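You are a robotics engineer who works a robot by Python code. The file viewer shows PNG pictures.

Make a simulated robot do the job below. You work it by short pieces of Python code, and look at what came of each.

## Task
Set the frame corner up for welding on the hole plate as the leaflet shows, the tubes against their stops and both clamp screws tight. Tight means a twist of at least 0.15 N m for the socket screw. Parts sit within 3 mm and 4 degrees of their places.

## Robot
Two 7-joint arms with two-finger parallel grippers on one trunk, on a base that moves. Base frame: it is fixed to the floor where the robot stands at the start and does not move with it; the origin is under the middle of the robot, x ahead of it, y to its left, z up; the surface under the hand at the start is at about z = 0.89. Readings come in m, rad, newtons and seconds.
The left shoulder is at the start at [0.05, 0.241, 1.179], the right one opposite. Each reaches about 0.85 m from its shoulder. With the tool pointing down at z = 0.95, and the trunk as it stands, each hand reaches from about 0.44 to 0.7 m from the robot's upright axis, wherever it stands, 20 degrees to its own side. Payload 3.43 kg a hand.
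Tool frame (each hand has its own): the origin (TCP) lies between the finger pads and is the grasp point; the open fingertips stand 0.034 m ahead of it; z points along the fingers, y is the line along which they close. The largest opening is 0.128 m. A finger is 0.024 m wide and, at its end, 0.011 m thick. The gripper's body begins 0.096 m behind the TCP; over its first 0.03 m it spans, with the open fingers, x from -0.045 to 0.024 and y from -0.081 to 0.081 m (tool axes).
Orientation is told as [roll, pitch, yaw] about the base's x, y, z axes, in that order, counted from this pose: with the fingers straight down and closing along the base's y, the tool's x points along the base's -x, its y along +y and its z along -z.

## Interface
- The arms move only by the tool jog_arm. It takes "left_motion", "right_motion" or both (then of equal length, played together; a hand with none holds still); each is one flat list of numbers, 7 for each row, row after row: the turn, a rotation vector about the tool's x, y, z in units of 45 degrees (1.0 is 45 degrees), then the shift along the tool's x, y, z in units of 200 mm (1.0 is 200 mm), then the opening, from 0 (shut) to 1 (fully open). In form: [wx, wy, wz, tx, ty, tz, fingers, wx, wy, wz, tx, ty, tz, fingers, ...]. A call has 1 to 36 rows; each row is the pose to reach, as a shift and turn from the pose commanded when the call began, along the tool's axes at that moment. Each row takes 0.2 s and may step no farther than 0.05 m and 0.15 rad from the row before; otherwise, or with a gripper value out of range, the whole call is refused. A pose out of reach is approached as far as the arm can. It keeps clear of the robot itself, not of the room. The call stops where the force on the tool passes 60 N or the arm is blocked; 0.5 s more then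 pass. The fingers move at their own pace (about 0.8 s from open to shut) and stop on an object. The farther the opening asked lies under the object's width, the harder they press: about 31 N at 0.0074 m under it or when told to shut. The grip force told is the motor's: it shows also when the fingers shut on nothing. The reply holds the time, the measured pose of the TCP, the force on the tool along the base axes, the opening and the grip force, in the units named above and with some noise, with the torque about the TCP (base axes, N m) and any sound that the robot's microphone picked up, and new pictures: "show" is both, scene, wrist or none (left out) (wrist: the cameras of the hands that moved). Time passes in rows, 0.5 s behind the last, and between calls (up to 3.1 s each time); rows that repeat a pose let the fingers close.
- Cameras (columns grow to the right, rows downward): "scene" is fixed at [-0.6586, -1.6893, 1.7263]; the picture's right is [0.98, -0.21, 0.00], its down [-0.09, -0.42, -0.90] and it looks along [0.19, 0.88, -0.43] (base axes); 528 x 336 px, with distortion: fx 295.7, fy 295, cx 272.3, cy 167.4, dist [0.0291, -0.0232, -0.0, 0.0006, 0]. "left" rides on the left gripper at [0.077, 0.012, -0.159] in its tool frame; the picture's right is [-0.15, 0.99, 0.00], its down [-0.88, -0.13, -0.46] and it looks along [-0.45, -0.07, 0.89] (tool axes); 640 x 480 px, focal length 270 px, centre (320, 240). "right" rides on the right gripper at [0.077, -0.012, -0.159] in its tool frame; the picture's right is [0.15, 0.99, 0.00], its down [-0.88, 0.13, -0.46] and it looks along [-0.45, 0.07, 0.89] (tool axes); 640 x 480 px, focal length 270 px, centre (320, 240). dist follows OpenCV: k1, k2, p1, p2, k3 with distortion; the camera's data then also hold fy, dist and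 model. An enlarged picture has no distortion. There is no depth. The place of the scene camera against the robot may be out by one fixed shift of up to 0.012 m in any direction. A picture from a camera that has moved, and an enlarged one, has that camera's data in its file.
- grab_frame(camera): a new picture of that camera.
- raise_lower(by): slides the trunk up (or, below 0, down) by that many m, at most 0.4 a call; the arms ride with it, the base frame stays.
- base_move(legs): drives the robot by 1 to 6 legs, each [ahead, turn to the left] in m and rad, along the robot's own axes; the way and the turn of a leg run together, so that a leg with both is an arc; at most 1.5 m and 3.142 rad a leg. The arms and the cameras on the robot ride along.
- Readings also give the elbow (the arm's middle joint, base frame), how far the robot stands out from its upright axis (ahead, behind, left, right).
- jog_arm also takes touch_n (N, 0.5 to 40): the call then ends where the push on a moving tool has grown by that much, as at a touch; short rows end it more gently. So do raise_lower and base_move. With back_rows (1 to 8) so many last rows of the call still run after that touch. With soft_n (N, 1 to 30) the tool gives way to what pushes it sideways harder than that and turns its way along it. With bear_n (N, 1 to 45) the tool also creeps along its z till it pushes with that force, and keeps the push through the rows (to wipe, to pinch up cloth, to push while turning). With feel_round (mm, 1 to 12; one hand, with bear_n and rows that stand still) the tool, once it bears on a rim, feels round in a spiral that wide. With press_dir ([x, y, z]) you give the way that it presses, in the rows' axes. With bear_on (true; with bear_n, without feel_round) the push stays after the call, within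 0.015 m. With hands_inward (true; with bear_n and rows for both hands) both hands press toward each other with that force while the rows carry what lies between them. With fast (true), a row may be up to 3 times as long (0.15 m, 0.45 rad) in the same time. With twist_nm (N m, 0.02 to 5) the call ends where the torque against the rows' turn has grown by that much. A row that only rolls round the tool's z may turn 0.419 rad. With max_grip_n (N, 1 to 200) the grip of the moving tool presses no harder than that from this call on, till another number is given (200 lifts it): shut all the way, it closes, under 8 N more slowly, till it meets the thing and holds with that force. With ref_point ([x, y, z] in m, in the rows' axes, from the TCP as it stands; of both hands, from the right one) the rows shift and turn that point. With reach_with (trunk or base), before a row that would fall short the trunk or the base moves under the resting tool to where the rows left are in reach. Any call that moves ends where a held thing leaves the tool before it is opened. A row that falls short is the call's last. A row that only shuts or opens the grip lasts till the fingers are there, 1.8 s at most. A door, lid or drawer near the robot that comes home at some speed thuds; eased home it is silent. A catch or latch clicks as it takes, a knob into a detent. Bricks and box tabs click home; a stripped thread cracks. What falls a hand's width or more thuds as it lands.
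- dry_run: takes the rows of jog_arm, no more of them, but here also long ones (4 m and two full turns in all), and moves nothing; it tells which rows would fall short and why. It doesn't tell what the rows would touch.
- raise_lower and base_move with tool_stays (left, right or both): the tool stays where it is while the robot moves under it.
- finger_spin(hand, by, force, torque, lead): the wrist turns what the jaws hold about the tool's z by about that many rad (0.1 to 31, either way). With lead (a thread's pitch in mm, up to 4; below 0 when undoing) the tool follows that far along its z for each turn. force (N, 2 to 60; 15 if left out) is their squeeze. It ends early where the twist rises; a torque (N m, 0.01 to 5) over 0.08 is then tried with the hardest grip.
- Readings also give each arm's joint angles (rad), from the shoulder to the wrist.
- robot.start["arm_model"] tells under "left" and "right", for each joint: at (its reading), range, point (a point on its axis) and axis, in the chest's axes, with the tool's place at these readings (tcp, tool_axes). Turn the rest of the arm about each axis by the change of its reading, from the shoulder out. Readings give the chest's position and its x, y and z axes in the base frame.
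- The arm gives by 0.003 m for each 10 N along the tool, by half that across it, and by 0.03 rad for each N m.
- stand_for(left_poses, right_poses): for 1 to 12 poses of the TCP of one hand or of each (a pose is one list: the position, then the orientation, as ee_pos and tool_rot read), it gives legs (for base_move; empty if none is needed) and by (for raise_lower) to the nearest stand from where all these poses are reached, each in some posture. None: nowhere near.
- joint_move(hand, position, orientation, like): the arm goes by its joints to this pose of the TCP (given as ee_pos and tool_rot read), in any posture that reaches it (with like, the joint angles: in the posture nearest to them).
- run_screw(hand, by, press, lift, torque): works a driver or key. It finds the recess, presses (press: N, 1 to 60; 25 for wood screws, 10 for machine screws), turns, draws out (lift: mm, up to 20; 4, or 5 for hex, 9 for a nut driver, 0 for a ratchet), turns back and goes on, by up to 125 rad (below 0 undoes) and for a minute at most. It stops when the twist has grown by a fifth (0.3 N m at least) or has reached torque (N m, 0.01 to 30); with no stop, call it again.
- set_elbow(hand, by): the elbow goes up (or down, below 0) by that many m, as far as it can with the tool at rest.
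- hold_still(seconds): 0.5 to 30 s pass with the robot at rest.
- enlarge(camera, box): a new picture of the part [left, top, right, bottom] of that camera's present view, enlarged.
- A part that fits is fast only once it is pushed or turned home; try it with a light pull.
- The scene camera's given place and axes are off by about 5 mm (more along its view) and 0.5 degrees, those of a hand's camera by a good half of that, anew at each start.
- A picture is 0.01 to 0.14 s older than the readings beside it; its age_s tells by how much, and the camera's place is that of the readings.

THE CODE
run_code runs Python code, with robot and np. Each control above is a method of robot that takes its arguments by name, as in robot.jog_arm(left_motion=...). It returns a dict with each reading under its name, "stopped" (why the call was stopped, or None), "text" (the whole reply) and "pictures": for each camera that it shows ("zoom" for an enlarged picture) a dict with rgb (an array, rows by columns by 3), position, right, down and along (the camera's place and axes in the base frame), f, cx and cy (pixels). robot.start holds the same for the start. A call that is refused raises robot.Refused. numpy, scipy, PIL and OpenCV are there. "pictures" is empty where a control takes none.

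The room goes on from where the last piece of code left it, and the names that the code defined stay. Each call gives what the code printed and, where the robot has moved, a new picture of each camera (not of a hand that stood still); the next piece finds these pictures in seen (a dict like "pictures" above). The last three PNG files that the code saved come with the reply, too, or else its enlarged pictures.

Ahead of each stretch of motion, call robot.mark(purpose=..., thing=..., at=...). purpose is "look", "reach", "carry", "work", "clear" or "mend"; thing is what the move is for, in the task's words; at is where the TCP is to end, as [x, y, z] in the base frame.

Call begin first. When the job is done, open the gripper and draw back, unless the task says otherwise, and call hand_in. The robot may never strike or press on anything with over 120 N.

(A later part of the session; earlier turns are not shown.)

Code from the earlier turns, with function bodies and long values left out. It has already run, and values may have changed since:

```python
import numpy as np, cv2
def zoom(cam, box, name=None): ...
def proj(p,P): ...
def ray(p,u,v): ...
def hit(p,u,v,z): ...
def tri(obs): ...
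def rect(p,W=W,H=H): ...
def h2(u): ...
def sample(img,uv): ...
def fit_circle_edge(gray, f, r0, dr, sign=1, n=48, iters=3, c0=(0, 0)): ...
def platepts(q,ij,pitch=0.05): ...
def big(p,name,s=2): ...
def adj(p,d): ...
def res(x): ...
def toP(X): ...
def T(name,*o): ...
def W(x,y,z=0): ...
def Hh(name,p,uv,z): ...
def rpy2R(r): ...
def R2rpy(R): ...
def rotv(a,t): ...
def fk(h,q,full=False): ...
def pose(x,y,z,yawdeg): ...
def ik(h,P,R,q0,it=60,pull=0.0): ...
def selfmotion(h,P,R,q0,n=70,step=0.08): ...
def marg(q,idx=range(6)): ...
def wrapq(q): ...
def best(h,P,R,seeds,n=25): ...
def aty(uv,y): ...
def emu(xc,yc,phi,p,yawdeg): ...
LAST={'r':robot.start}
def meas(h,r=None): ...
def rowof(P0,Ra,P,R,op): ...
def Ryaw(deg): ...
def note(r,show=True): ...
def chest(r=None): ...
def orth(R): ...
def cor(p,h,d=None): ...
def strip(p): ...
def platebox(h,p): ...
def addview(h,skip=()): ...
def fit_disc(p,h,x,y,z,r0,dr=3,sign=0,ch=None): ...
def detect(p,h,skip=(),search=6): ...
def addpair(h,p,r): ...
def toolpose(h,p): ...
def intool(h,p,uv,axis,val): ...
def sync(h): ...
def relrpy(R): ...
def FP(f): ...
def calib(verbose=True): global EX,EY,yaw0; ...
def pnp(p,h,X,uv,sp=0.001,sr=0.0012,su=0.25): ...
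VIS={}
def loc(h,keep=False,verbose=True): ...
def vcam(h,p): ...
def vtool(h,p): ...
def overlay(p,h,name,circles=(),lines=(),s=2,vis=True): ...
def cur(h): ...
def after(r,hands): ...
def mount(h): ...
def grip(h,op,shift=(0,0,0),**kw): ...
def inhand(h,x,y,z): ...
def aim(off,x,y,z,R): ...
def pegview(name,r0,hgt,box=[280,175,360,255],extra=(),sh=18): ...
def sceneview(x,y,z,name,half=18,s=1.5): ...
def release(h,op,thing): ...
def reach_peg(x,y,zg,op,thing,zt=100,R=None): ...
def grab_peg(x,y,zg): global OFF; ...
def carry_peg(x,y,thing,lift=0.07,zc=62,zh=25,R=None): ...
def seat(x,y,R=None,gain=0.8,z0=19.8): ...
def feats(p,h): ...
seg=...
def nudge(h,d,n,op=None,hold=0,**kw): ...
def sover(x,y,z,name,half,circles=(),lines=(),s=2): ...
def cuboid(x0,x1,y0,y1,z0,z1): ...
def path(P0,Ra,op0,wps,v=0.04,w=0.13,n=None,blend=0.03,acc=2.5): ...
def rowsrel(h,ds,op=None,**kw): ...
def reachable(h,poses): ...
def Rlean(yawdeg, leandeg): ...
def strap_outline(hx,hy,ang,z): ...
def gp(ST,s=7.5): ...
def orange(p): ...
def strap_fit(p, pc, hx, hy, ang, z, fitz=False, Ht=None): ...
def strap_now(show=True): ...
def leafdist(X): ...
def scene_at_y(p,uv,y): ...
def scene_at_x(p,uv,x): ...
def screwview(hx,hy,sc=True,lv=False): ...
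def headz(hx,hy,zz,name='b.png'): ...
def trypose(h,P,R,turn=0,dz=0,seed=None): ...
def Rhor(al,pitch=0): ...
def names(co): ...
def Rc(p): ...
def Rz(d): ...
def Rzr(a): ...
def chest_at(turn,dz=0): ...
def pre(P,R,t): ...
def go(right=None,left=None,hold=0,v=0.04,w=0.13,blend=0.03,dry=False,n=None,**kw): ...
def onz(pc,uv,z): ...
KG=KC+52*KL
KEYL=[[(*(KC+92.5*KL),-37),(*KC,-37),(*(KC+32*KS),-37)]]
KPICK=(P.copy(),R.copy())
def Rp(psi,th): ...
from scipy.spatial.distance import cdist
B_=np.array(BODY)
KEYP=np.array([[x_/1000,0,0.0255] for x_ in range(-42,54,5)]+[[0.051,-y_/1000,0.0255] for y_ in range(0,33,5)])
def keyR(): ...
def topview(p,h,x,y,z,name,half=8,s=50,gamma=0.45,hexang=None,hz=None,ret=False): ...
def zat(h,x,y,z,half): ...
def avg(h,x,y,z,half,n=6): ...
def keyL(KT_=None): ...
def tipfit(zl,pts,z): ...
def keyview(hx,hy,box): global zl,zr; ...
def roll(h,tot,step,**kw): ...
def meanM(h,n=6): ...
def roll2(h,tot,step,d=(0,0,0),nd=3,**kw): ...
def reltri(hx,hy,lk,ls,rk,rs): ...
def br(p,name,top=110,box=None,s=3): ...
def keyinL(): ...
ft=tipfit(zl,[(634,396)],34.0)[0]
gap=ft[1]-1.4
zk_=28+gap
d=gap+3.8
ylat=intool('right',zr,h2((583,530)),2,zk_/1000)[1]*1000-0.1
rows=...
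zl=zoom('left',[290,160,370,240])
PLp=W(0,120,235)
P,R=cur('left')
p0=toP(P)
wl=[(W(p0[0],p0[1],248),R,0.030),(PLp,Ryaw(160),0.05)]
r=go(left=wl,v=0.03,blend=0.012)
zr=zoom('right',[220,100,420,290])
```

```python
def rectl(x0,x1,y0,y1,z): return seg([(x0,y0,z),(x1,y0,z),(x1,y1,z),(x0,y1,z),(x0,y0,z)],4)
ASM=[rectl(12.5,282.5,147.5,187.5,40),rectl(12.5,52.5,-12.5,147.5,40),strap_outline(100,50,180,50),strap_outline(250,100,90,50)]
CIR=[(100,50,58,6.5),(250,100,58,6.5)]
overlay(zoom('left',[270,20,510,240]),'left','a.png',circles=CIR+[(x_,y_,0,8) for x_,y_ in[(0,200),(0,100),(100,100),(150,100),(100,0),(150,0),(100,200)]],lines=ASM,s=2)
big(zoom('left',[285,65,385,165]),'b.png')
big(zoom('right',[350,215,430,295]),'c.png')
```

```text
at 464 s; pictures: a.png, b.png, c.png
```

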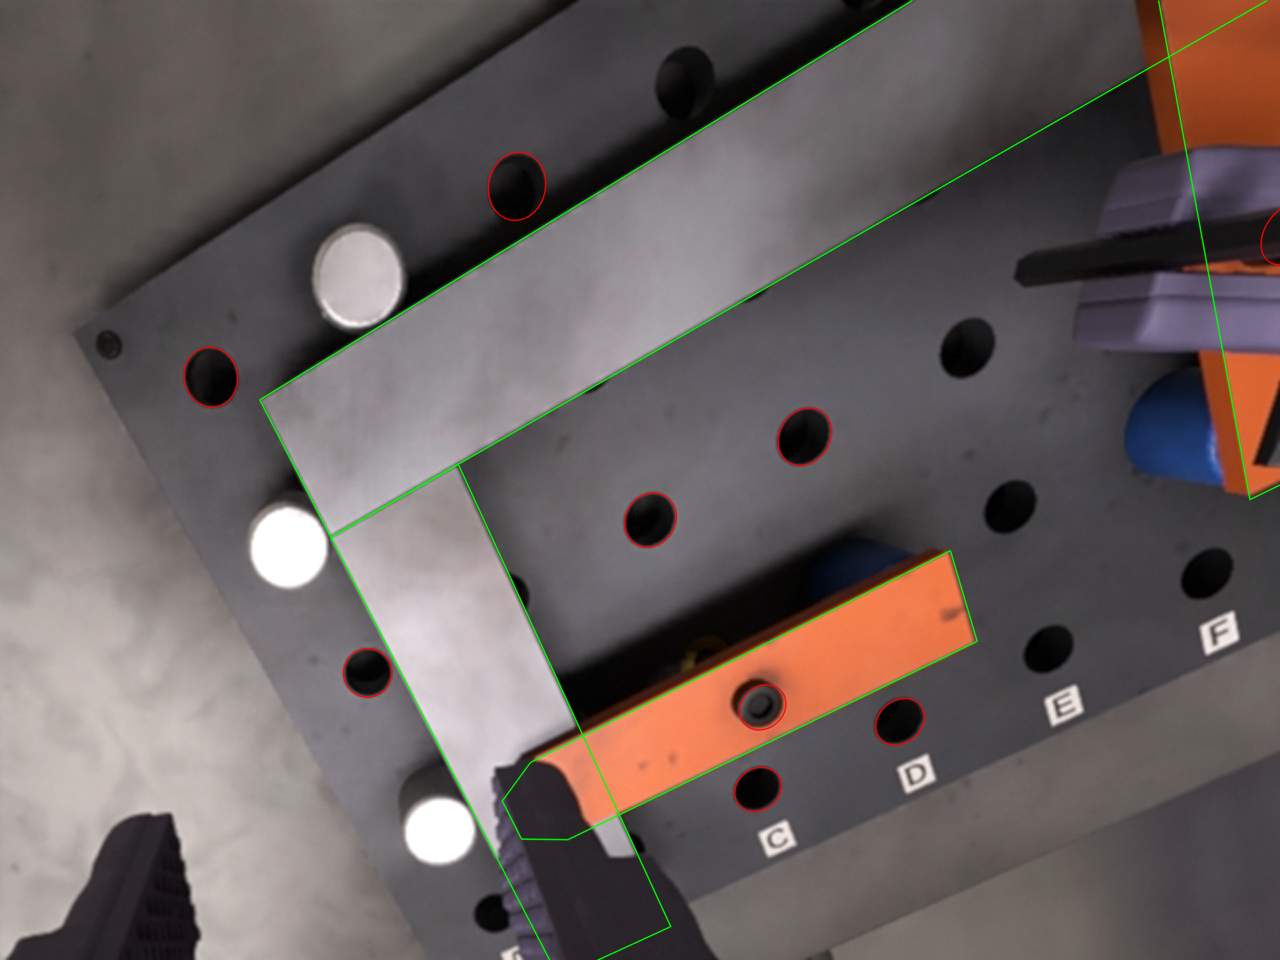

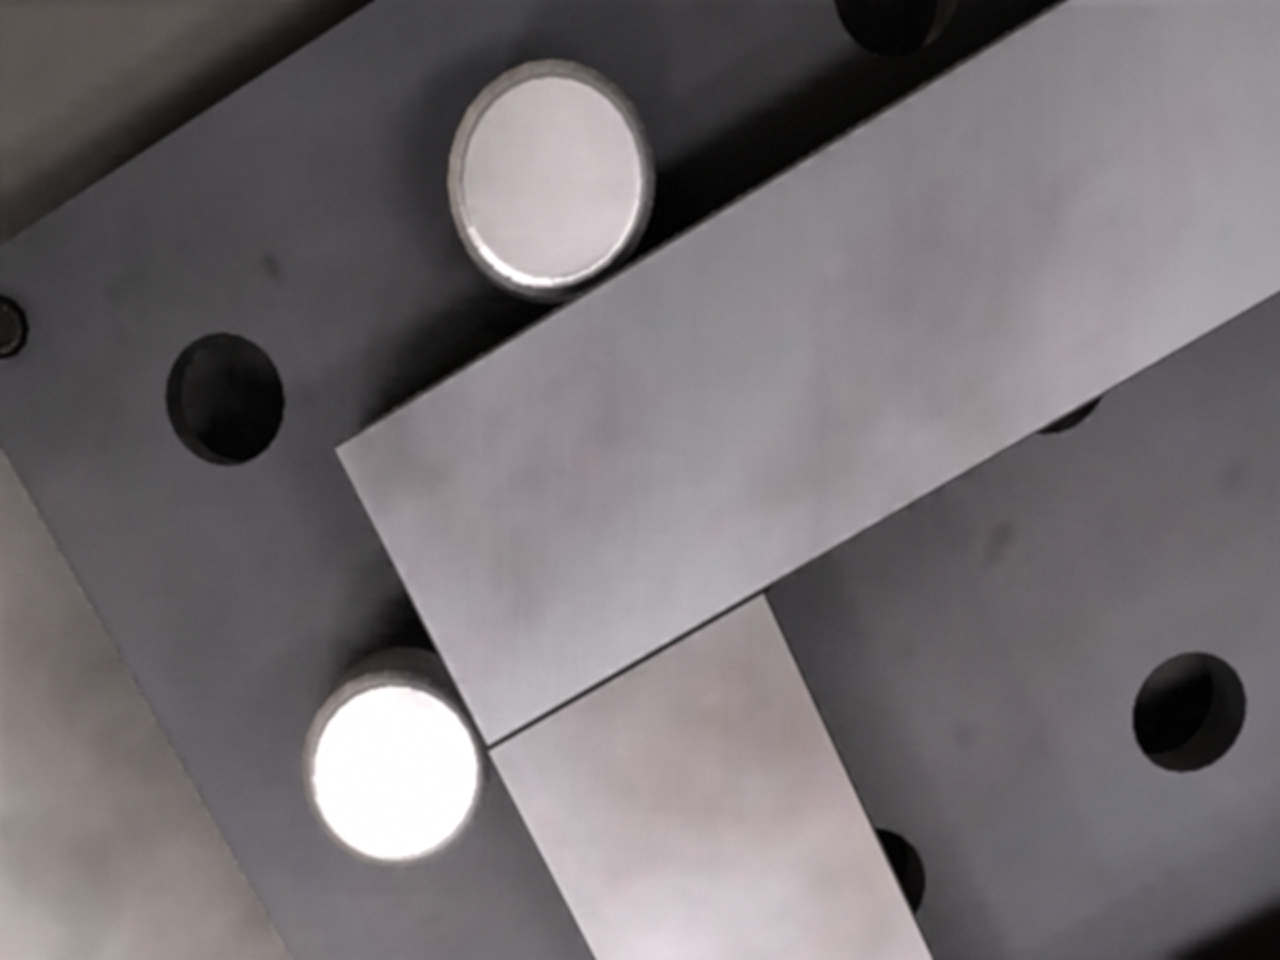

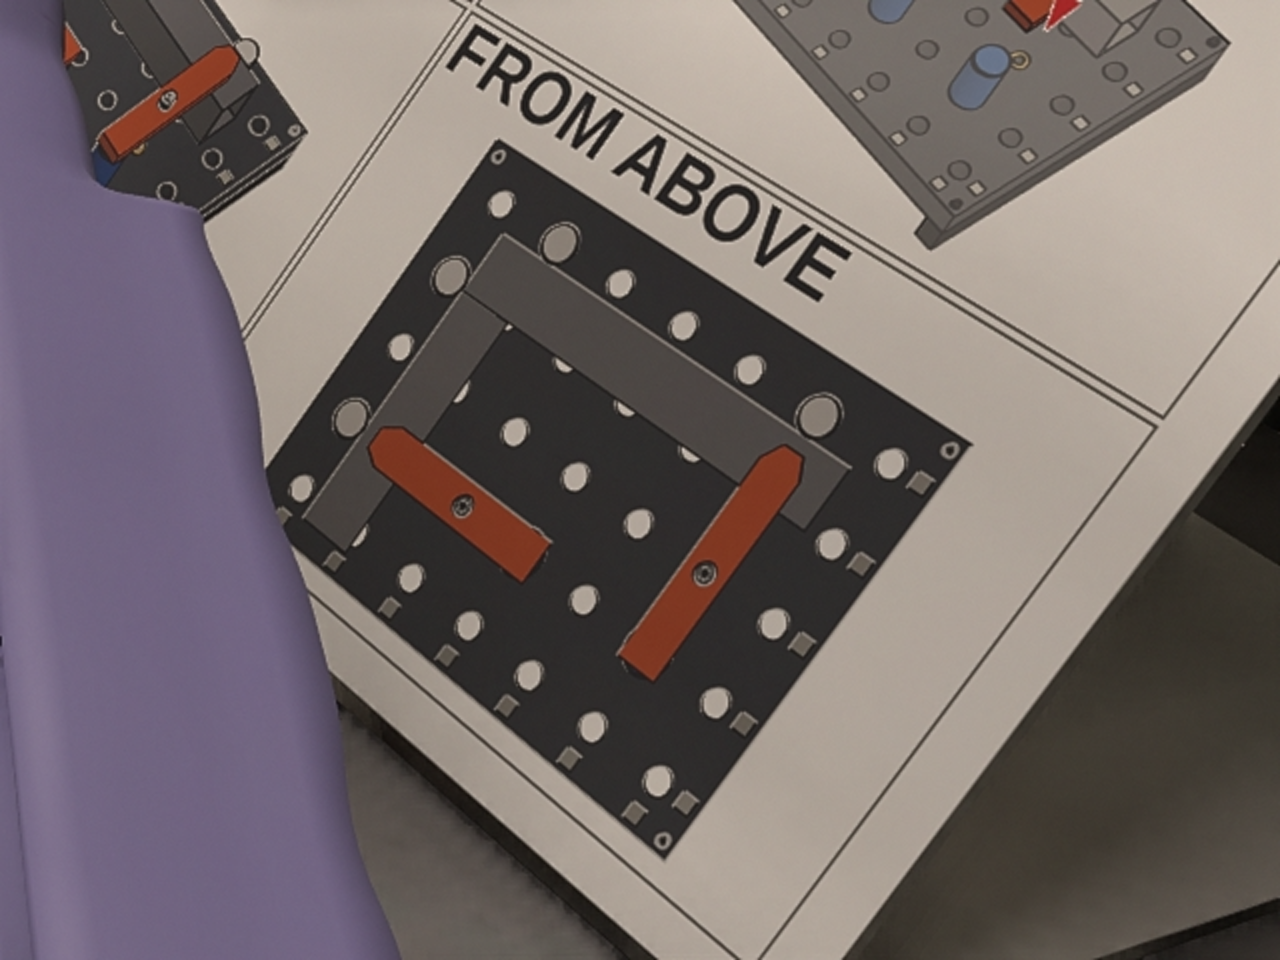

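```python
AX=np.array([*LAST['r']['robot x, y, heading'][:2],0]); TURN=-0.016-LAST['r']['robot x, y, heading'][2]; print(TURN)
Ph,Rh_=pre(W(208,378,70),KPICK[1],TURN); print(toP(Ph),relrpy(Rh_))
wr=[(W(335,112,132),Rp(207,42),0.0),(W(470,125,115),Rp(112,3),0.0),(Ph,Rh_,0.0)]
pr=path(*cur('right'),0,wr,0.04,0.143,blend=0.06); print(len(pr)); Pl_,Rl_=cur('left')
print(min(int(1000*cdist(a[0]+np.vstack([B_,KEYP])@a[1].T,Pl_+B_@Rl_.T).min()) for a in pr))
print([int(min(toP(a[0]+a[1]@q_)[2] for q_ in np.vstack([B_,KEYP]))) for a in pr])
t_=go(right=wr,w=0.143,blend=0.06,dry=True); print(t_)
if t_.startswith('every'):
    robot.mark(purpose='carry',thing='hex key',at=list(Ph))
    r=go(right=wr,w=0.143,blend=0.06)
    big(zoom('right',[220,100,420,290]),'a.png')
    overlay(zoom('left',[430,0,610,150]),'left','b.png',circles=CIR+[(x_,y_,0,8) for x_,y_ in[(200,100),(300,100),(300,50),(200,200)]],lines=ASM,s=2)
    sover(250,120,40,'c.png',16,CIR,ASM)
```

```text
0.569
[513.  139.2  70. ] [-0.13  0.11 17.2 ]
36
119
[88, 93, 90, 88, 86, 85, 84, 83, 83, 83, 83, 83, 83, 84, 84, 83, 82, 82, 82, 81, 80, 77, 74, 71, 68, 65, 61, 58, 54, 50, 47, 44, 42, 41, 40, 39]
every row is in reach
t=471.6 stopped: None ['stops so far: 1']
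  right ee [513.8 139.6  72.8] F [-0.1  0.6 -0.6] M [0.045 0.03  0.02 ] w 6.0 g 18.8 q [ 1.51  0.76 -1.38  1.06 -1.68  1.67  2.75]
  loc right 7 feat, maxres 0.26 P [513.3 139.7  71.7] rpy [-0.2  -0.22 17.25] dv [-0.5  0.8 -0.5 -0.4 -0.6 -1.6]
at 472 s; pictures: scene, right, left, a.png, b.png, c.png
```

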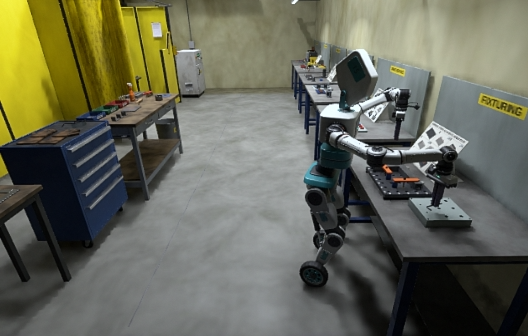

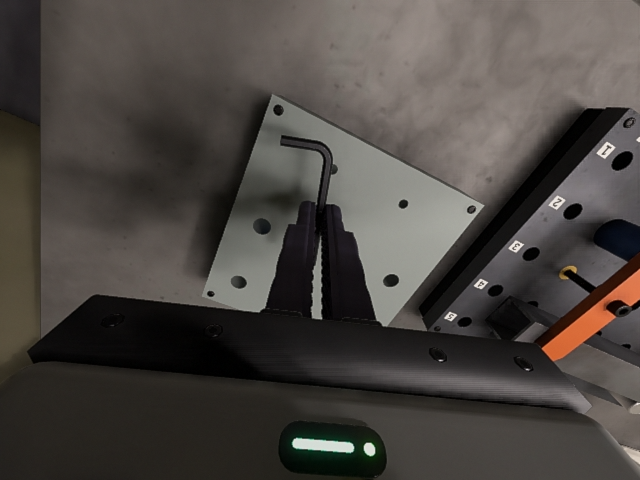

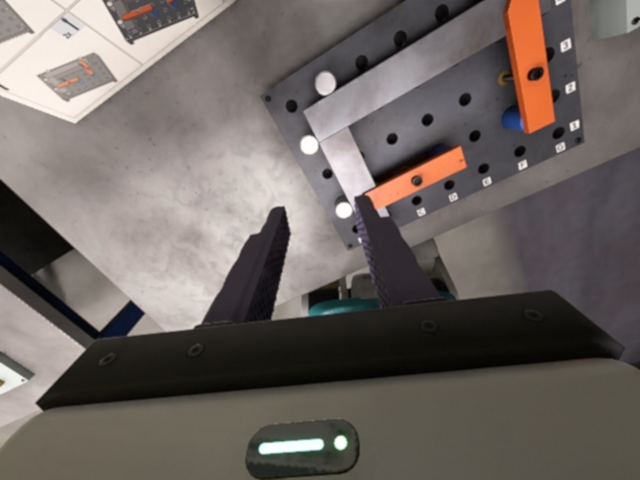

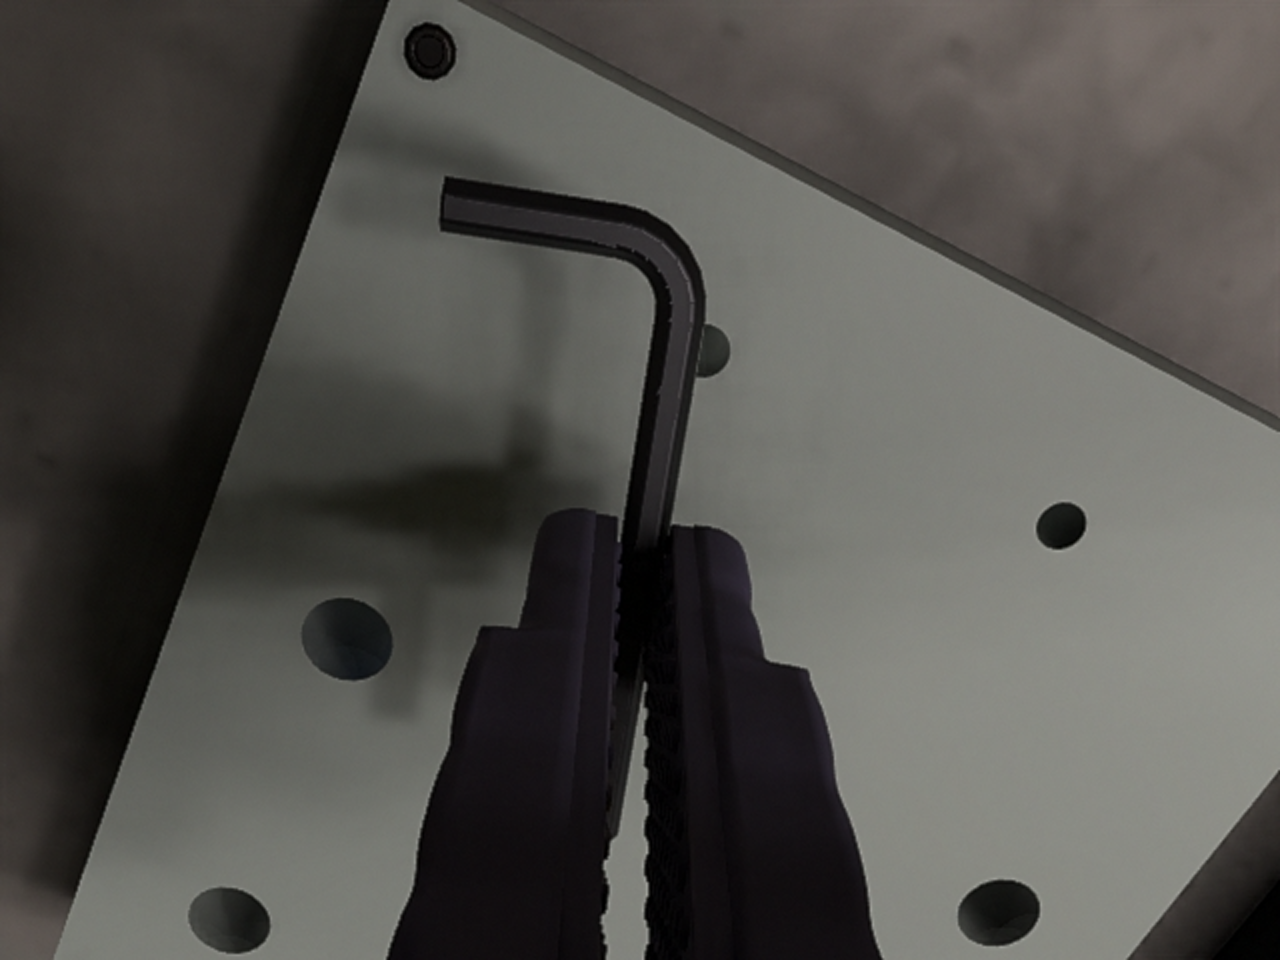

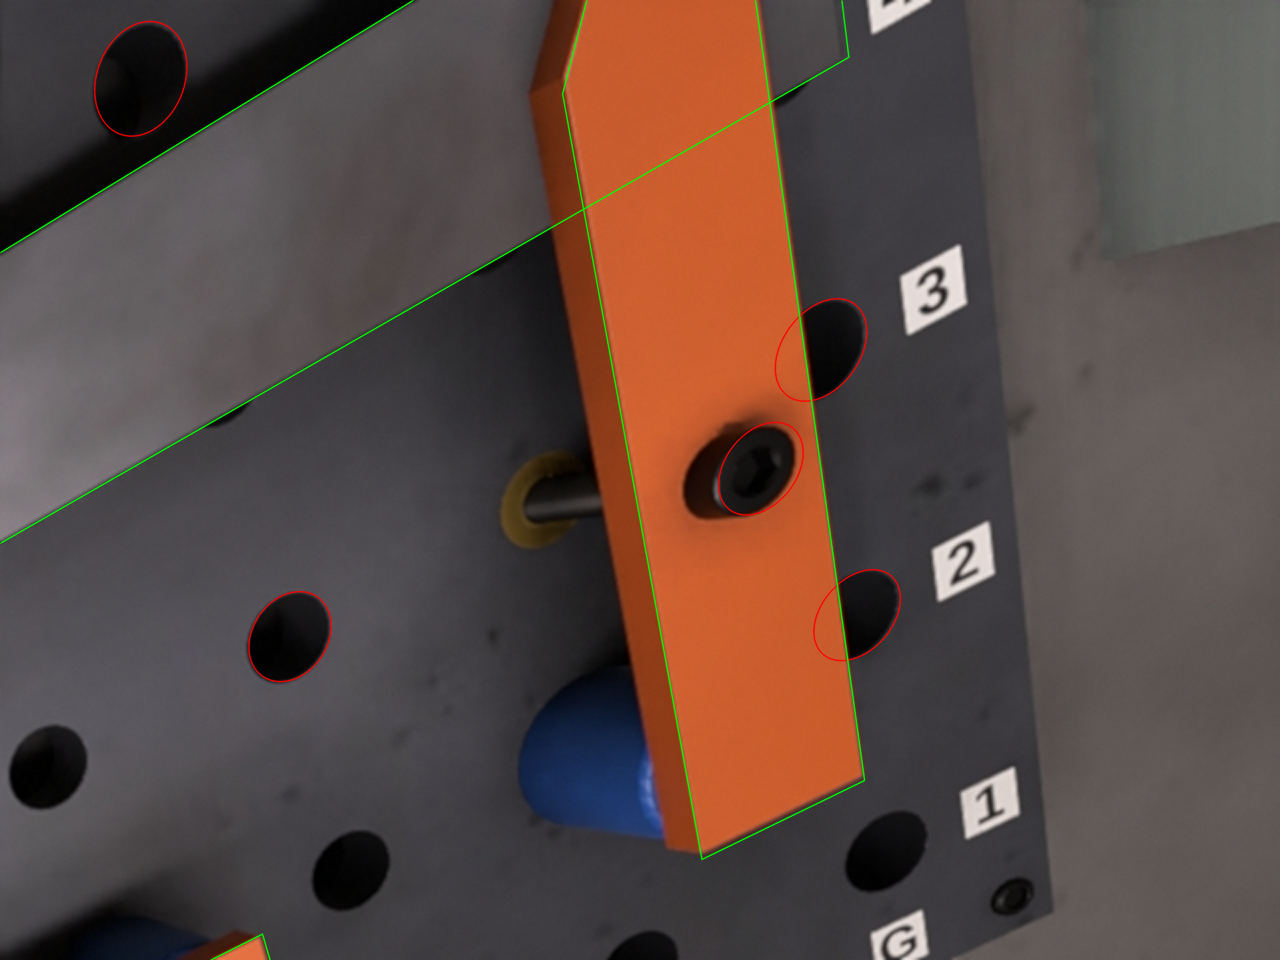

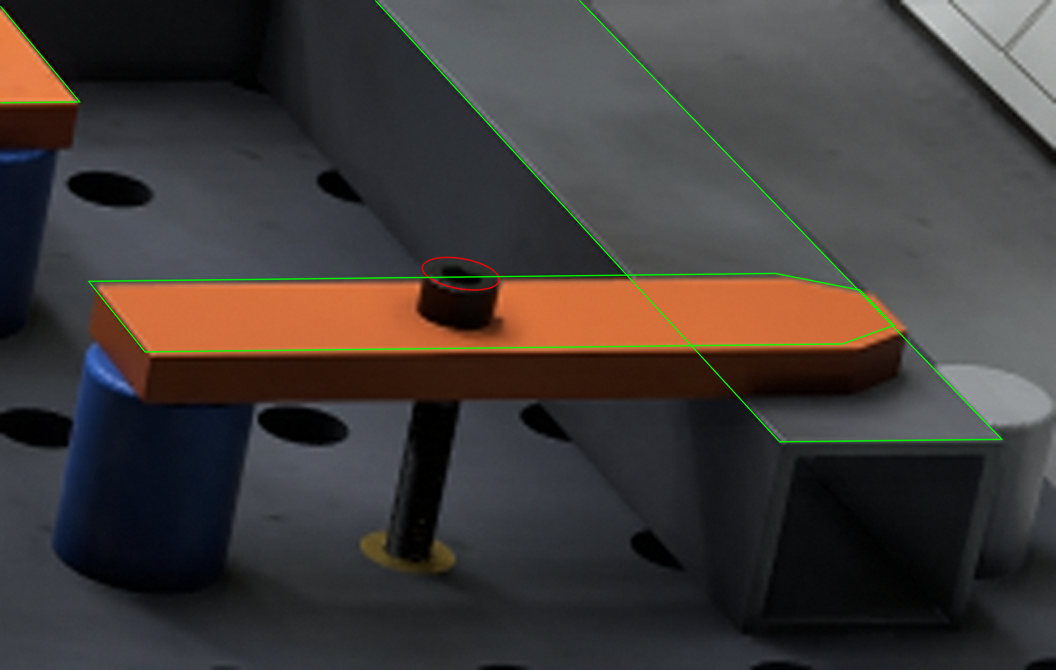

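```python
robot.mark(purpose='carry',thing='hex key',at=list(KPICK[0]))
r=robot.base_move(legs=[[0,TURN]]); after(r,['right']); print(r['robot x, y, heading'])
VIS['right']=np.zeros(6); P,R=cur('right'); print(toP(P),relrpy(R),toP(KPICK[0]))
wr=[(KPICK[0]+[0,0,0.030],KPICK[1],0.0),(KPICK[0]+[0,0,0.007],KPICK[1],0.0)]
print(go(right=wr,v=0.03,blend=0.015,dry=True))
```

```text
t=473.7 stopped: None ['stops so far: 1']
  right ee [208.1 379.6  71.7] F [-0.   0.2  0.2] M [-0.05   0.041 -0.01 ] w 6.0 g 18.8 q [ 1.51  0.76 -1.38  1.06 -1.68  1.67  2.75]
no features
[0.0825, -0.0085, -0.015]
[207.1 378.7  70.1] [-0.3  -0.22 49.83] [194.1 401.4 -11.1]
every row is in reach
at 474 s; pictures: scene, right, left, 1355_zoom.png
```

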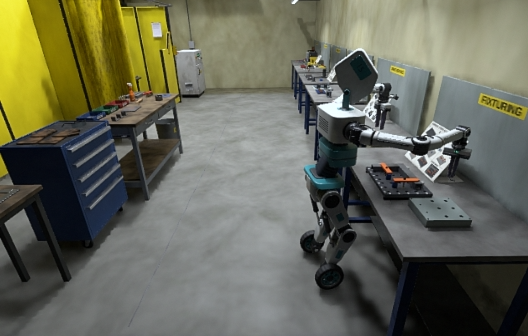

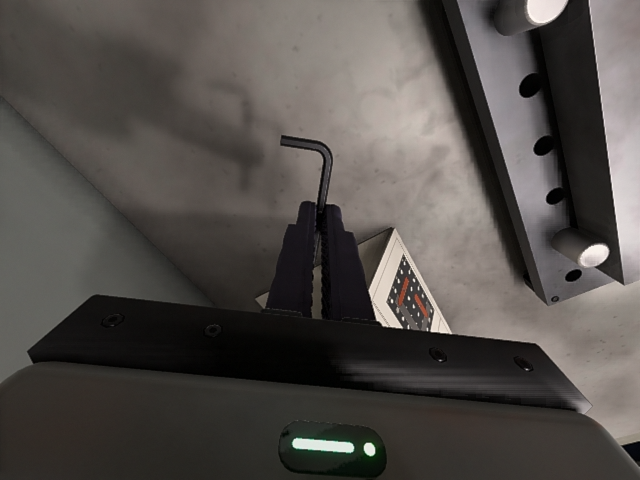

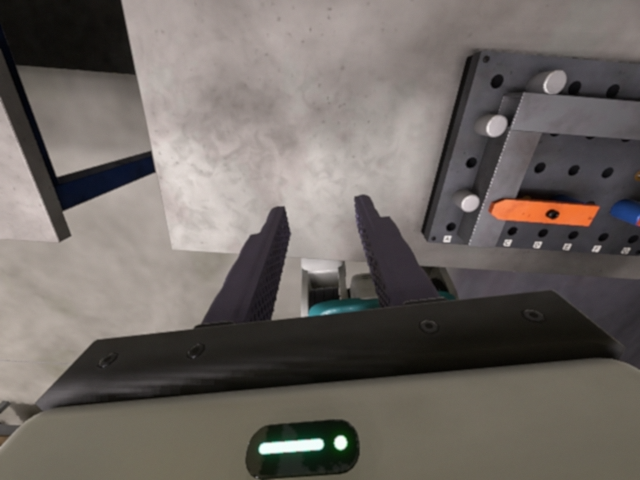

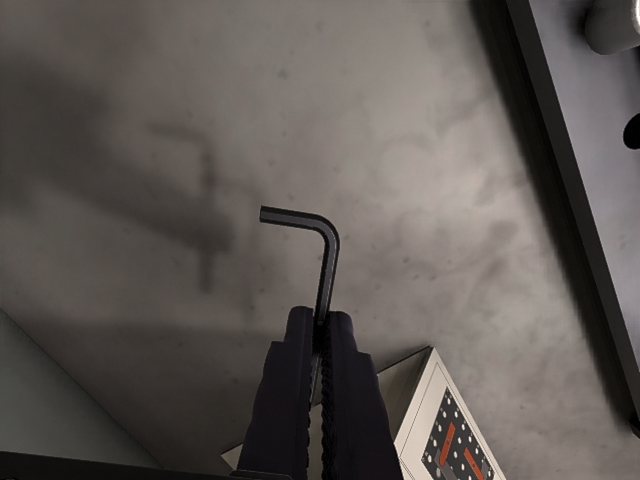

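```python
r=go(right=wr,v=0.03,blend=0.015)
P,R=cur('right'); h_=toP(P)[2]+11.1; print('height',h_)
r=rowsrel('right',[(0,0,-z_) for z_ in (0.4*h_,0.7*h_,h_-1,h_,h_+0.8,h_+1.6,h_+2.4,h_+3.2)],touch_n=2.5)
P,R=cur('right'); print(toP(P),relrpy(R))
overlay(zoom('right',[220,100,420,290]),'right','a.png',lines=KEYL,s=2)
sover(*KG,-25,'b.png',16,[],KEYL)
```

```text
t=475.3 stopped: None ['stops so far: 1']
  right ee [194.6 402.1  -2.3] F [-0.4 -0.5  0.5] M [-0.004  0.02   0.03 ] w 6.0 g 19.2 q [ 1.4   0.63 -1.4   0.85 -1.72  1.53  2.67]
no features
height 8.5
t=477.1 stopped: stopped in row 7 (right hand): the force on the tool changed by as much as was asked; the commanded pose now lies on the row's line, as far along as the tool got ['stops so far: 1', "stopped in row 7 (right hand): the force on the tool changed by as much as was asked; the commanded pose now lies on the row's line, as far along as the tool got"]
  right ee [193.7 401.6 -10.5] F [0.5 0.  0.8] M [-0.006 -0.022  0.01 ] w 6.0 g 18.9 q [ 1.39  0.63 -1.4   0.84 -1.72  1.52  2.67]
no features
[194.2 400.5 -10. ] [ 0.06 -0.06 50.01]
at 477 s; pictures: scene, right, a.png, b.png
```

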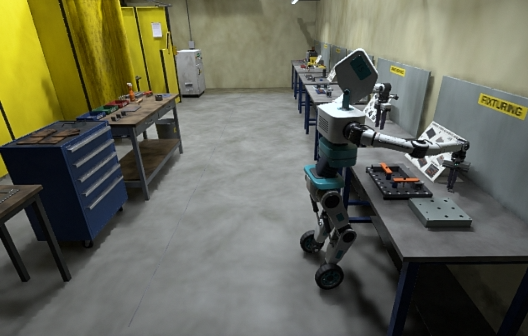

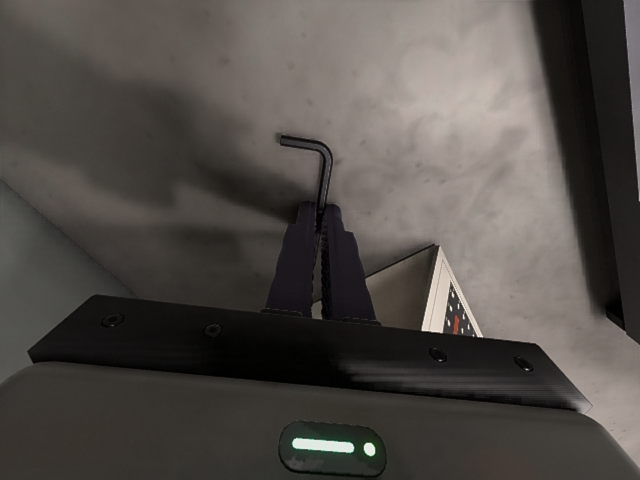

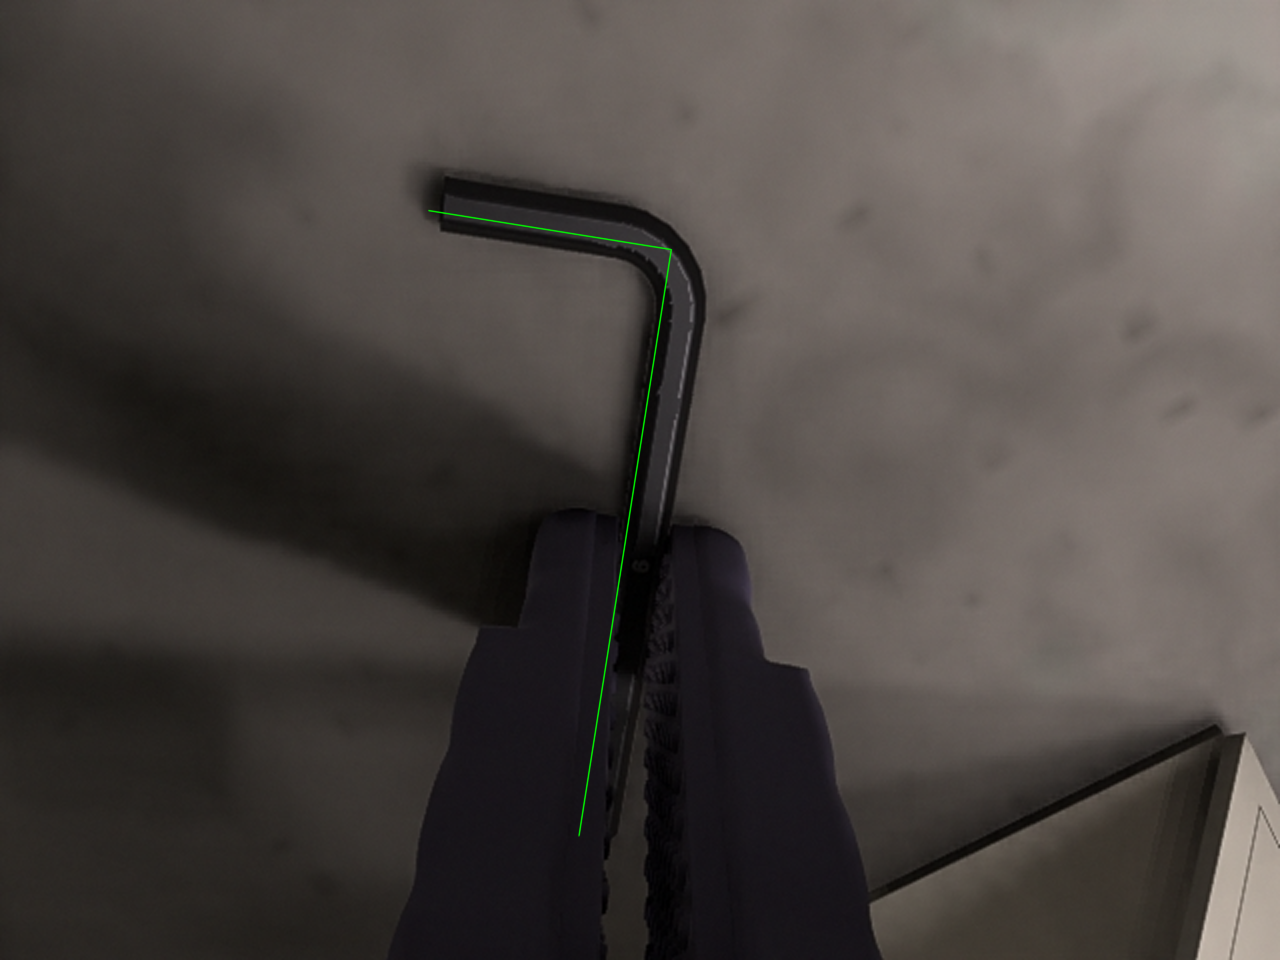

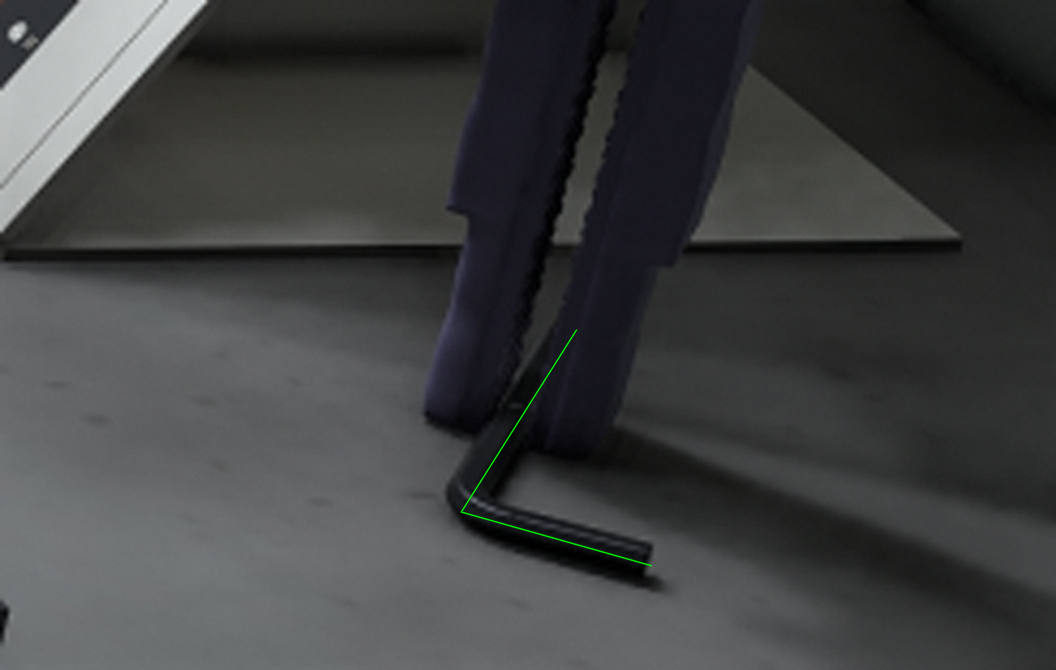

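```python
PE=W(380,230,150)
P,R=cur('right'); p0=toP(P)
wr=[(W(p0[0],p0[1],45),R,0.035),(PE,Ryaw(50),0.06)]
print(go(right=wr,v=0.035,blend=0.025,dry=True))
robot.mark(purpose='clear',thing='hex key',at=list(PE))
r=grip('right',0.028)
r=go(right=wr,v=0.035,blend=0.025)
sover(*KG,-25,'a.png',16,[],KEYL)
sover(140,100,30,'b.png',42,CIR,ASM)
overlay(zoom('left',[410,30,640,260]),'left','c.png',s=2)
```

```text
every row is in reach
t=477.8 stopped: None ['stops so far: 1']
  right ee [193.7 401.6 -10.5] F [-0.8 -0.6  1.2] M [ 0.001  0.041 -0.03 ] w 28.0 g 0.1 q [ 1.39  0.63 -1.4   0.84 -1.72  1.52  2.67]
no features
t=481.6 stopped: None ['stops so far: 1']
  right ee [378.8 230.5 150.1] F [-0.2  0.2 -0.1] M [-0.01  -0.002  0.04 ] w 60.0 g 0.1 q [ 1.56  1.41 -1.25  1.59 -1.57  1.88  2.64]
  loc right 11 feat, maxres 0.19 P [377.8 230.4 148.9] rpy [-0.11  0.14 49.9 ] dv [-0.8  0.1  0.2 -0.  -1.6 -0.4]
at 482 s; pictures: scene, right, a.png, b.png, c.png
```

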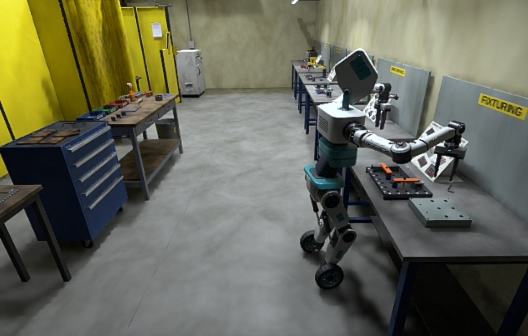

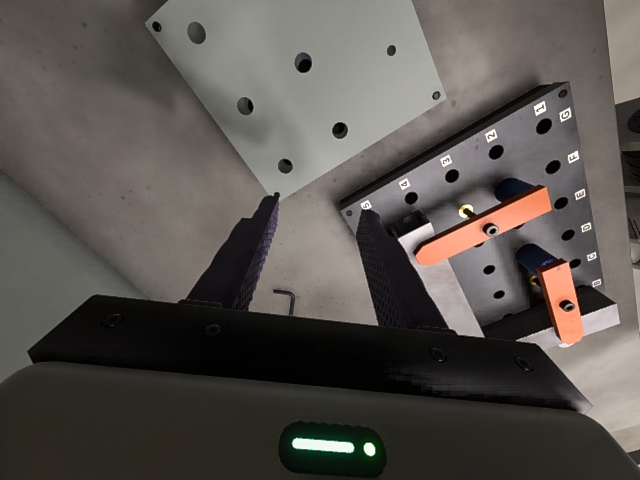

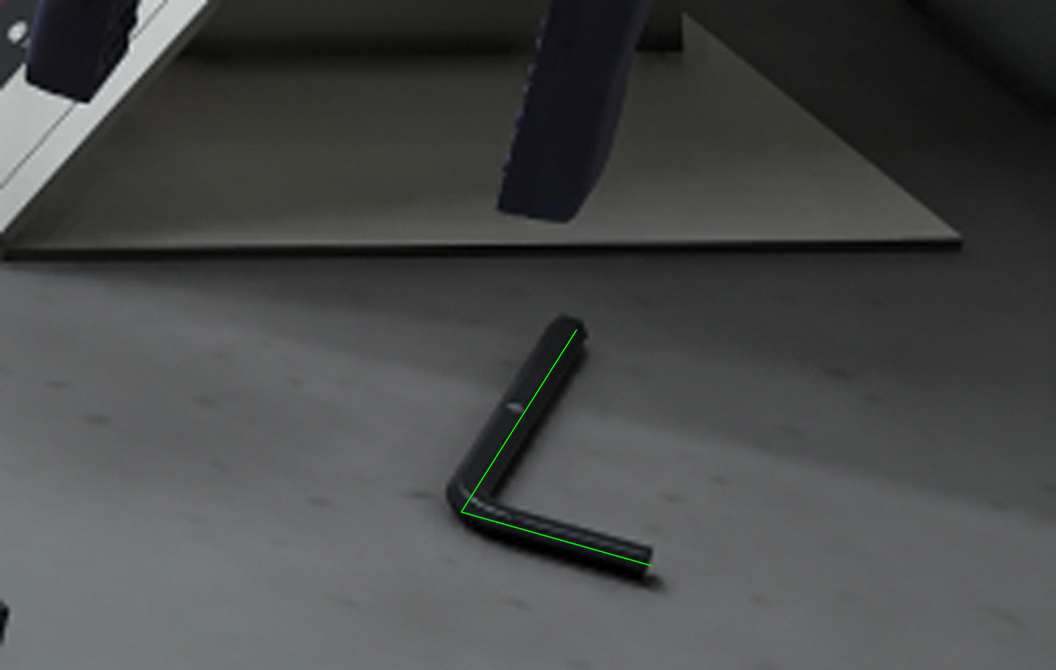

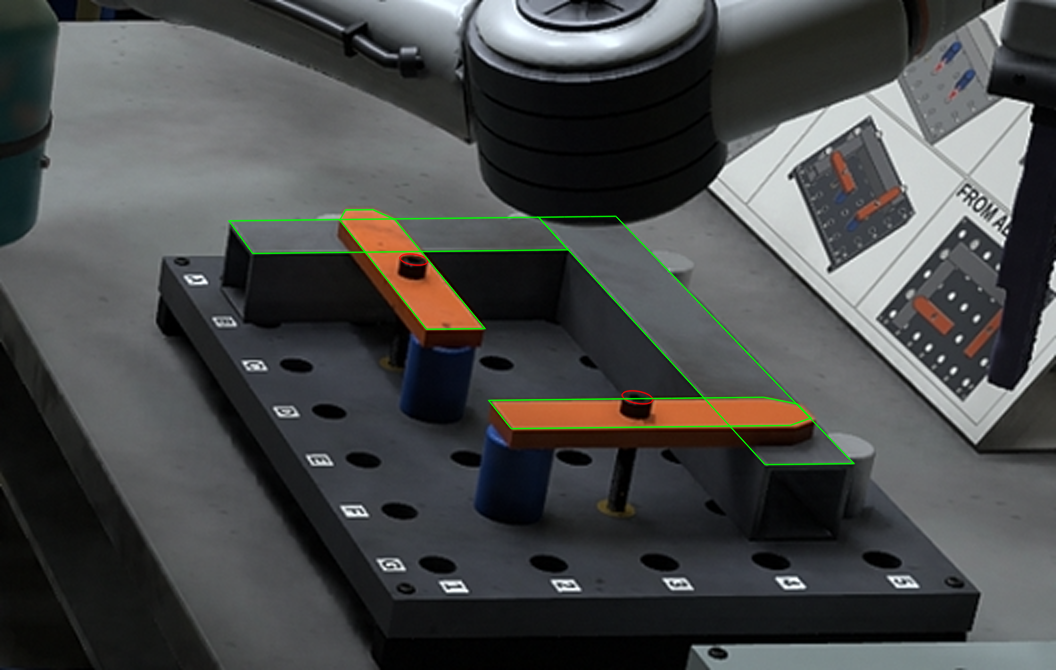

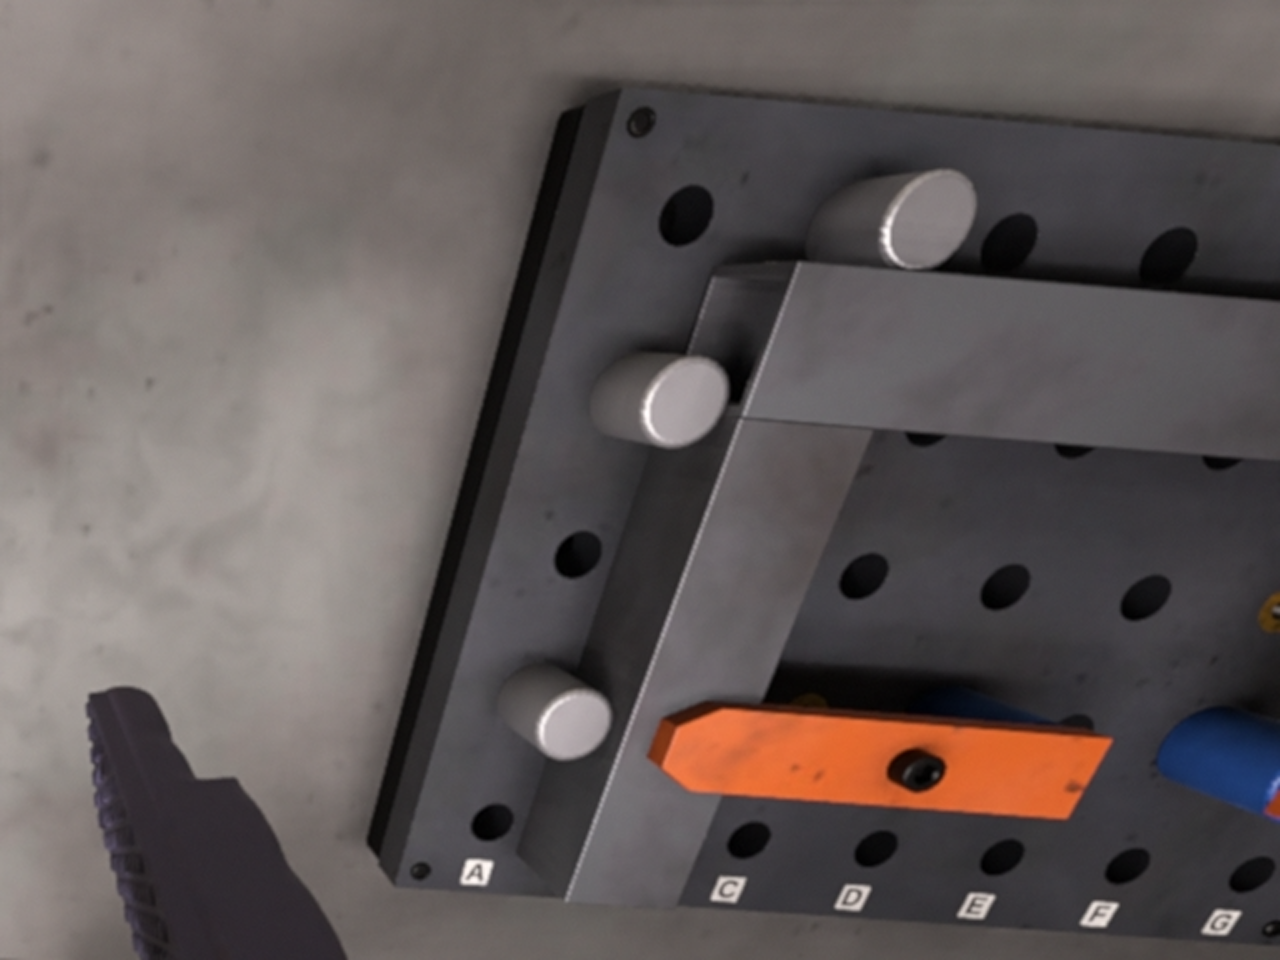

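Request:
hand_in()

```text
Handed in.
```

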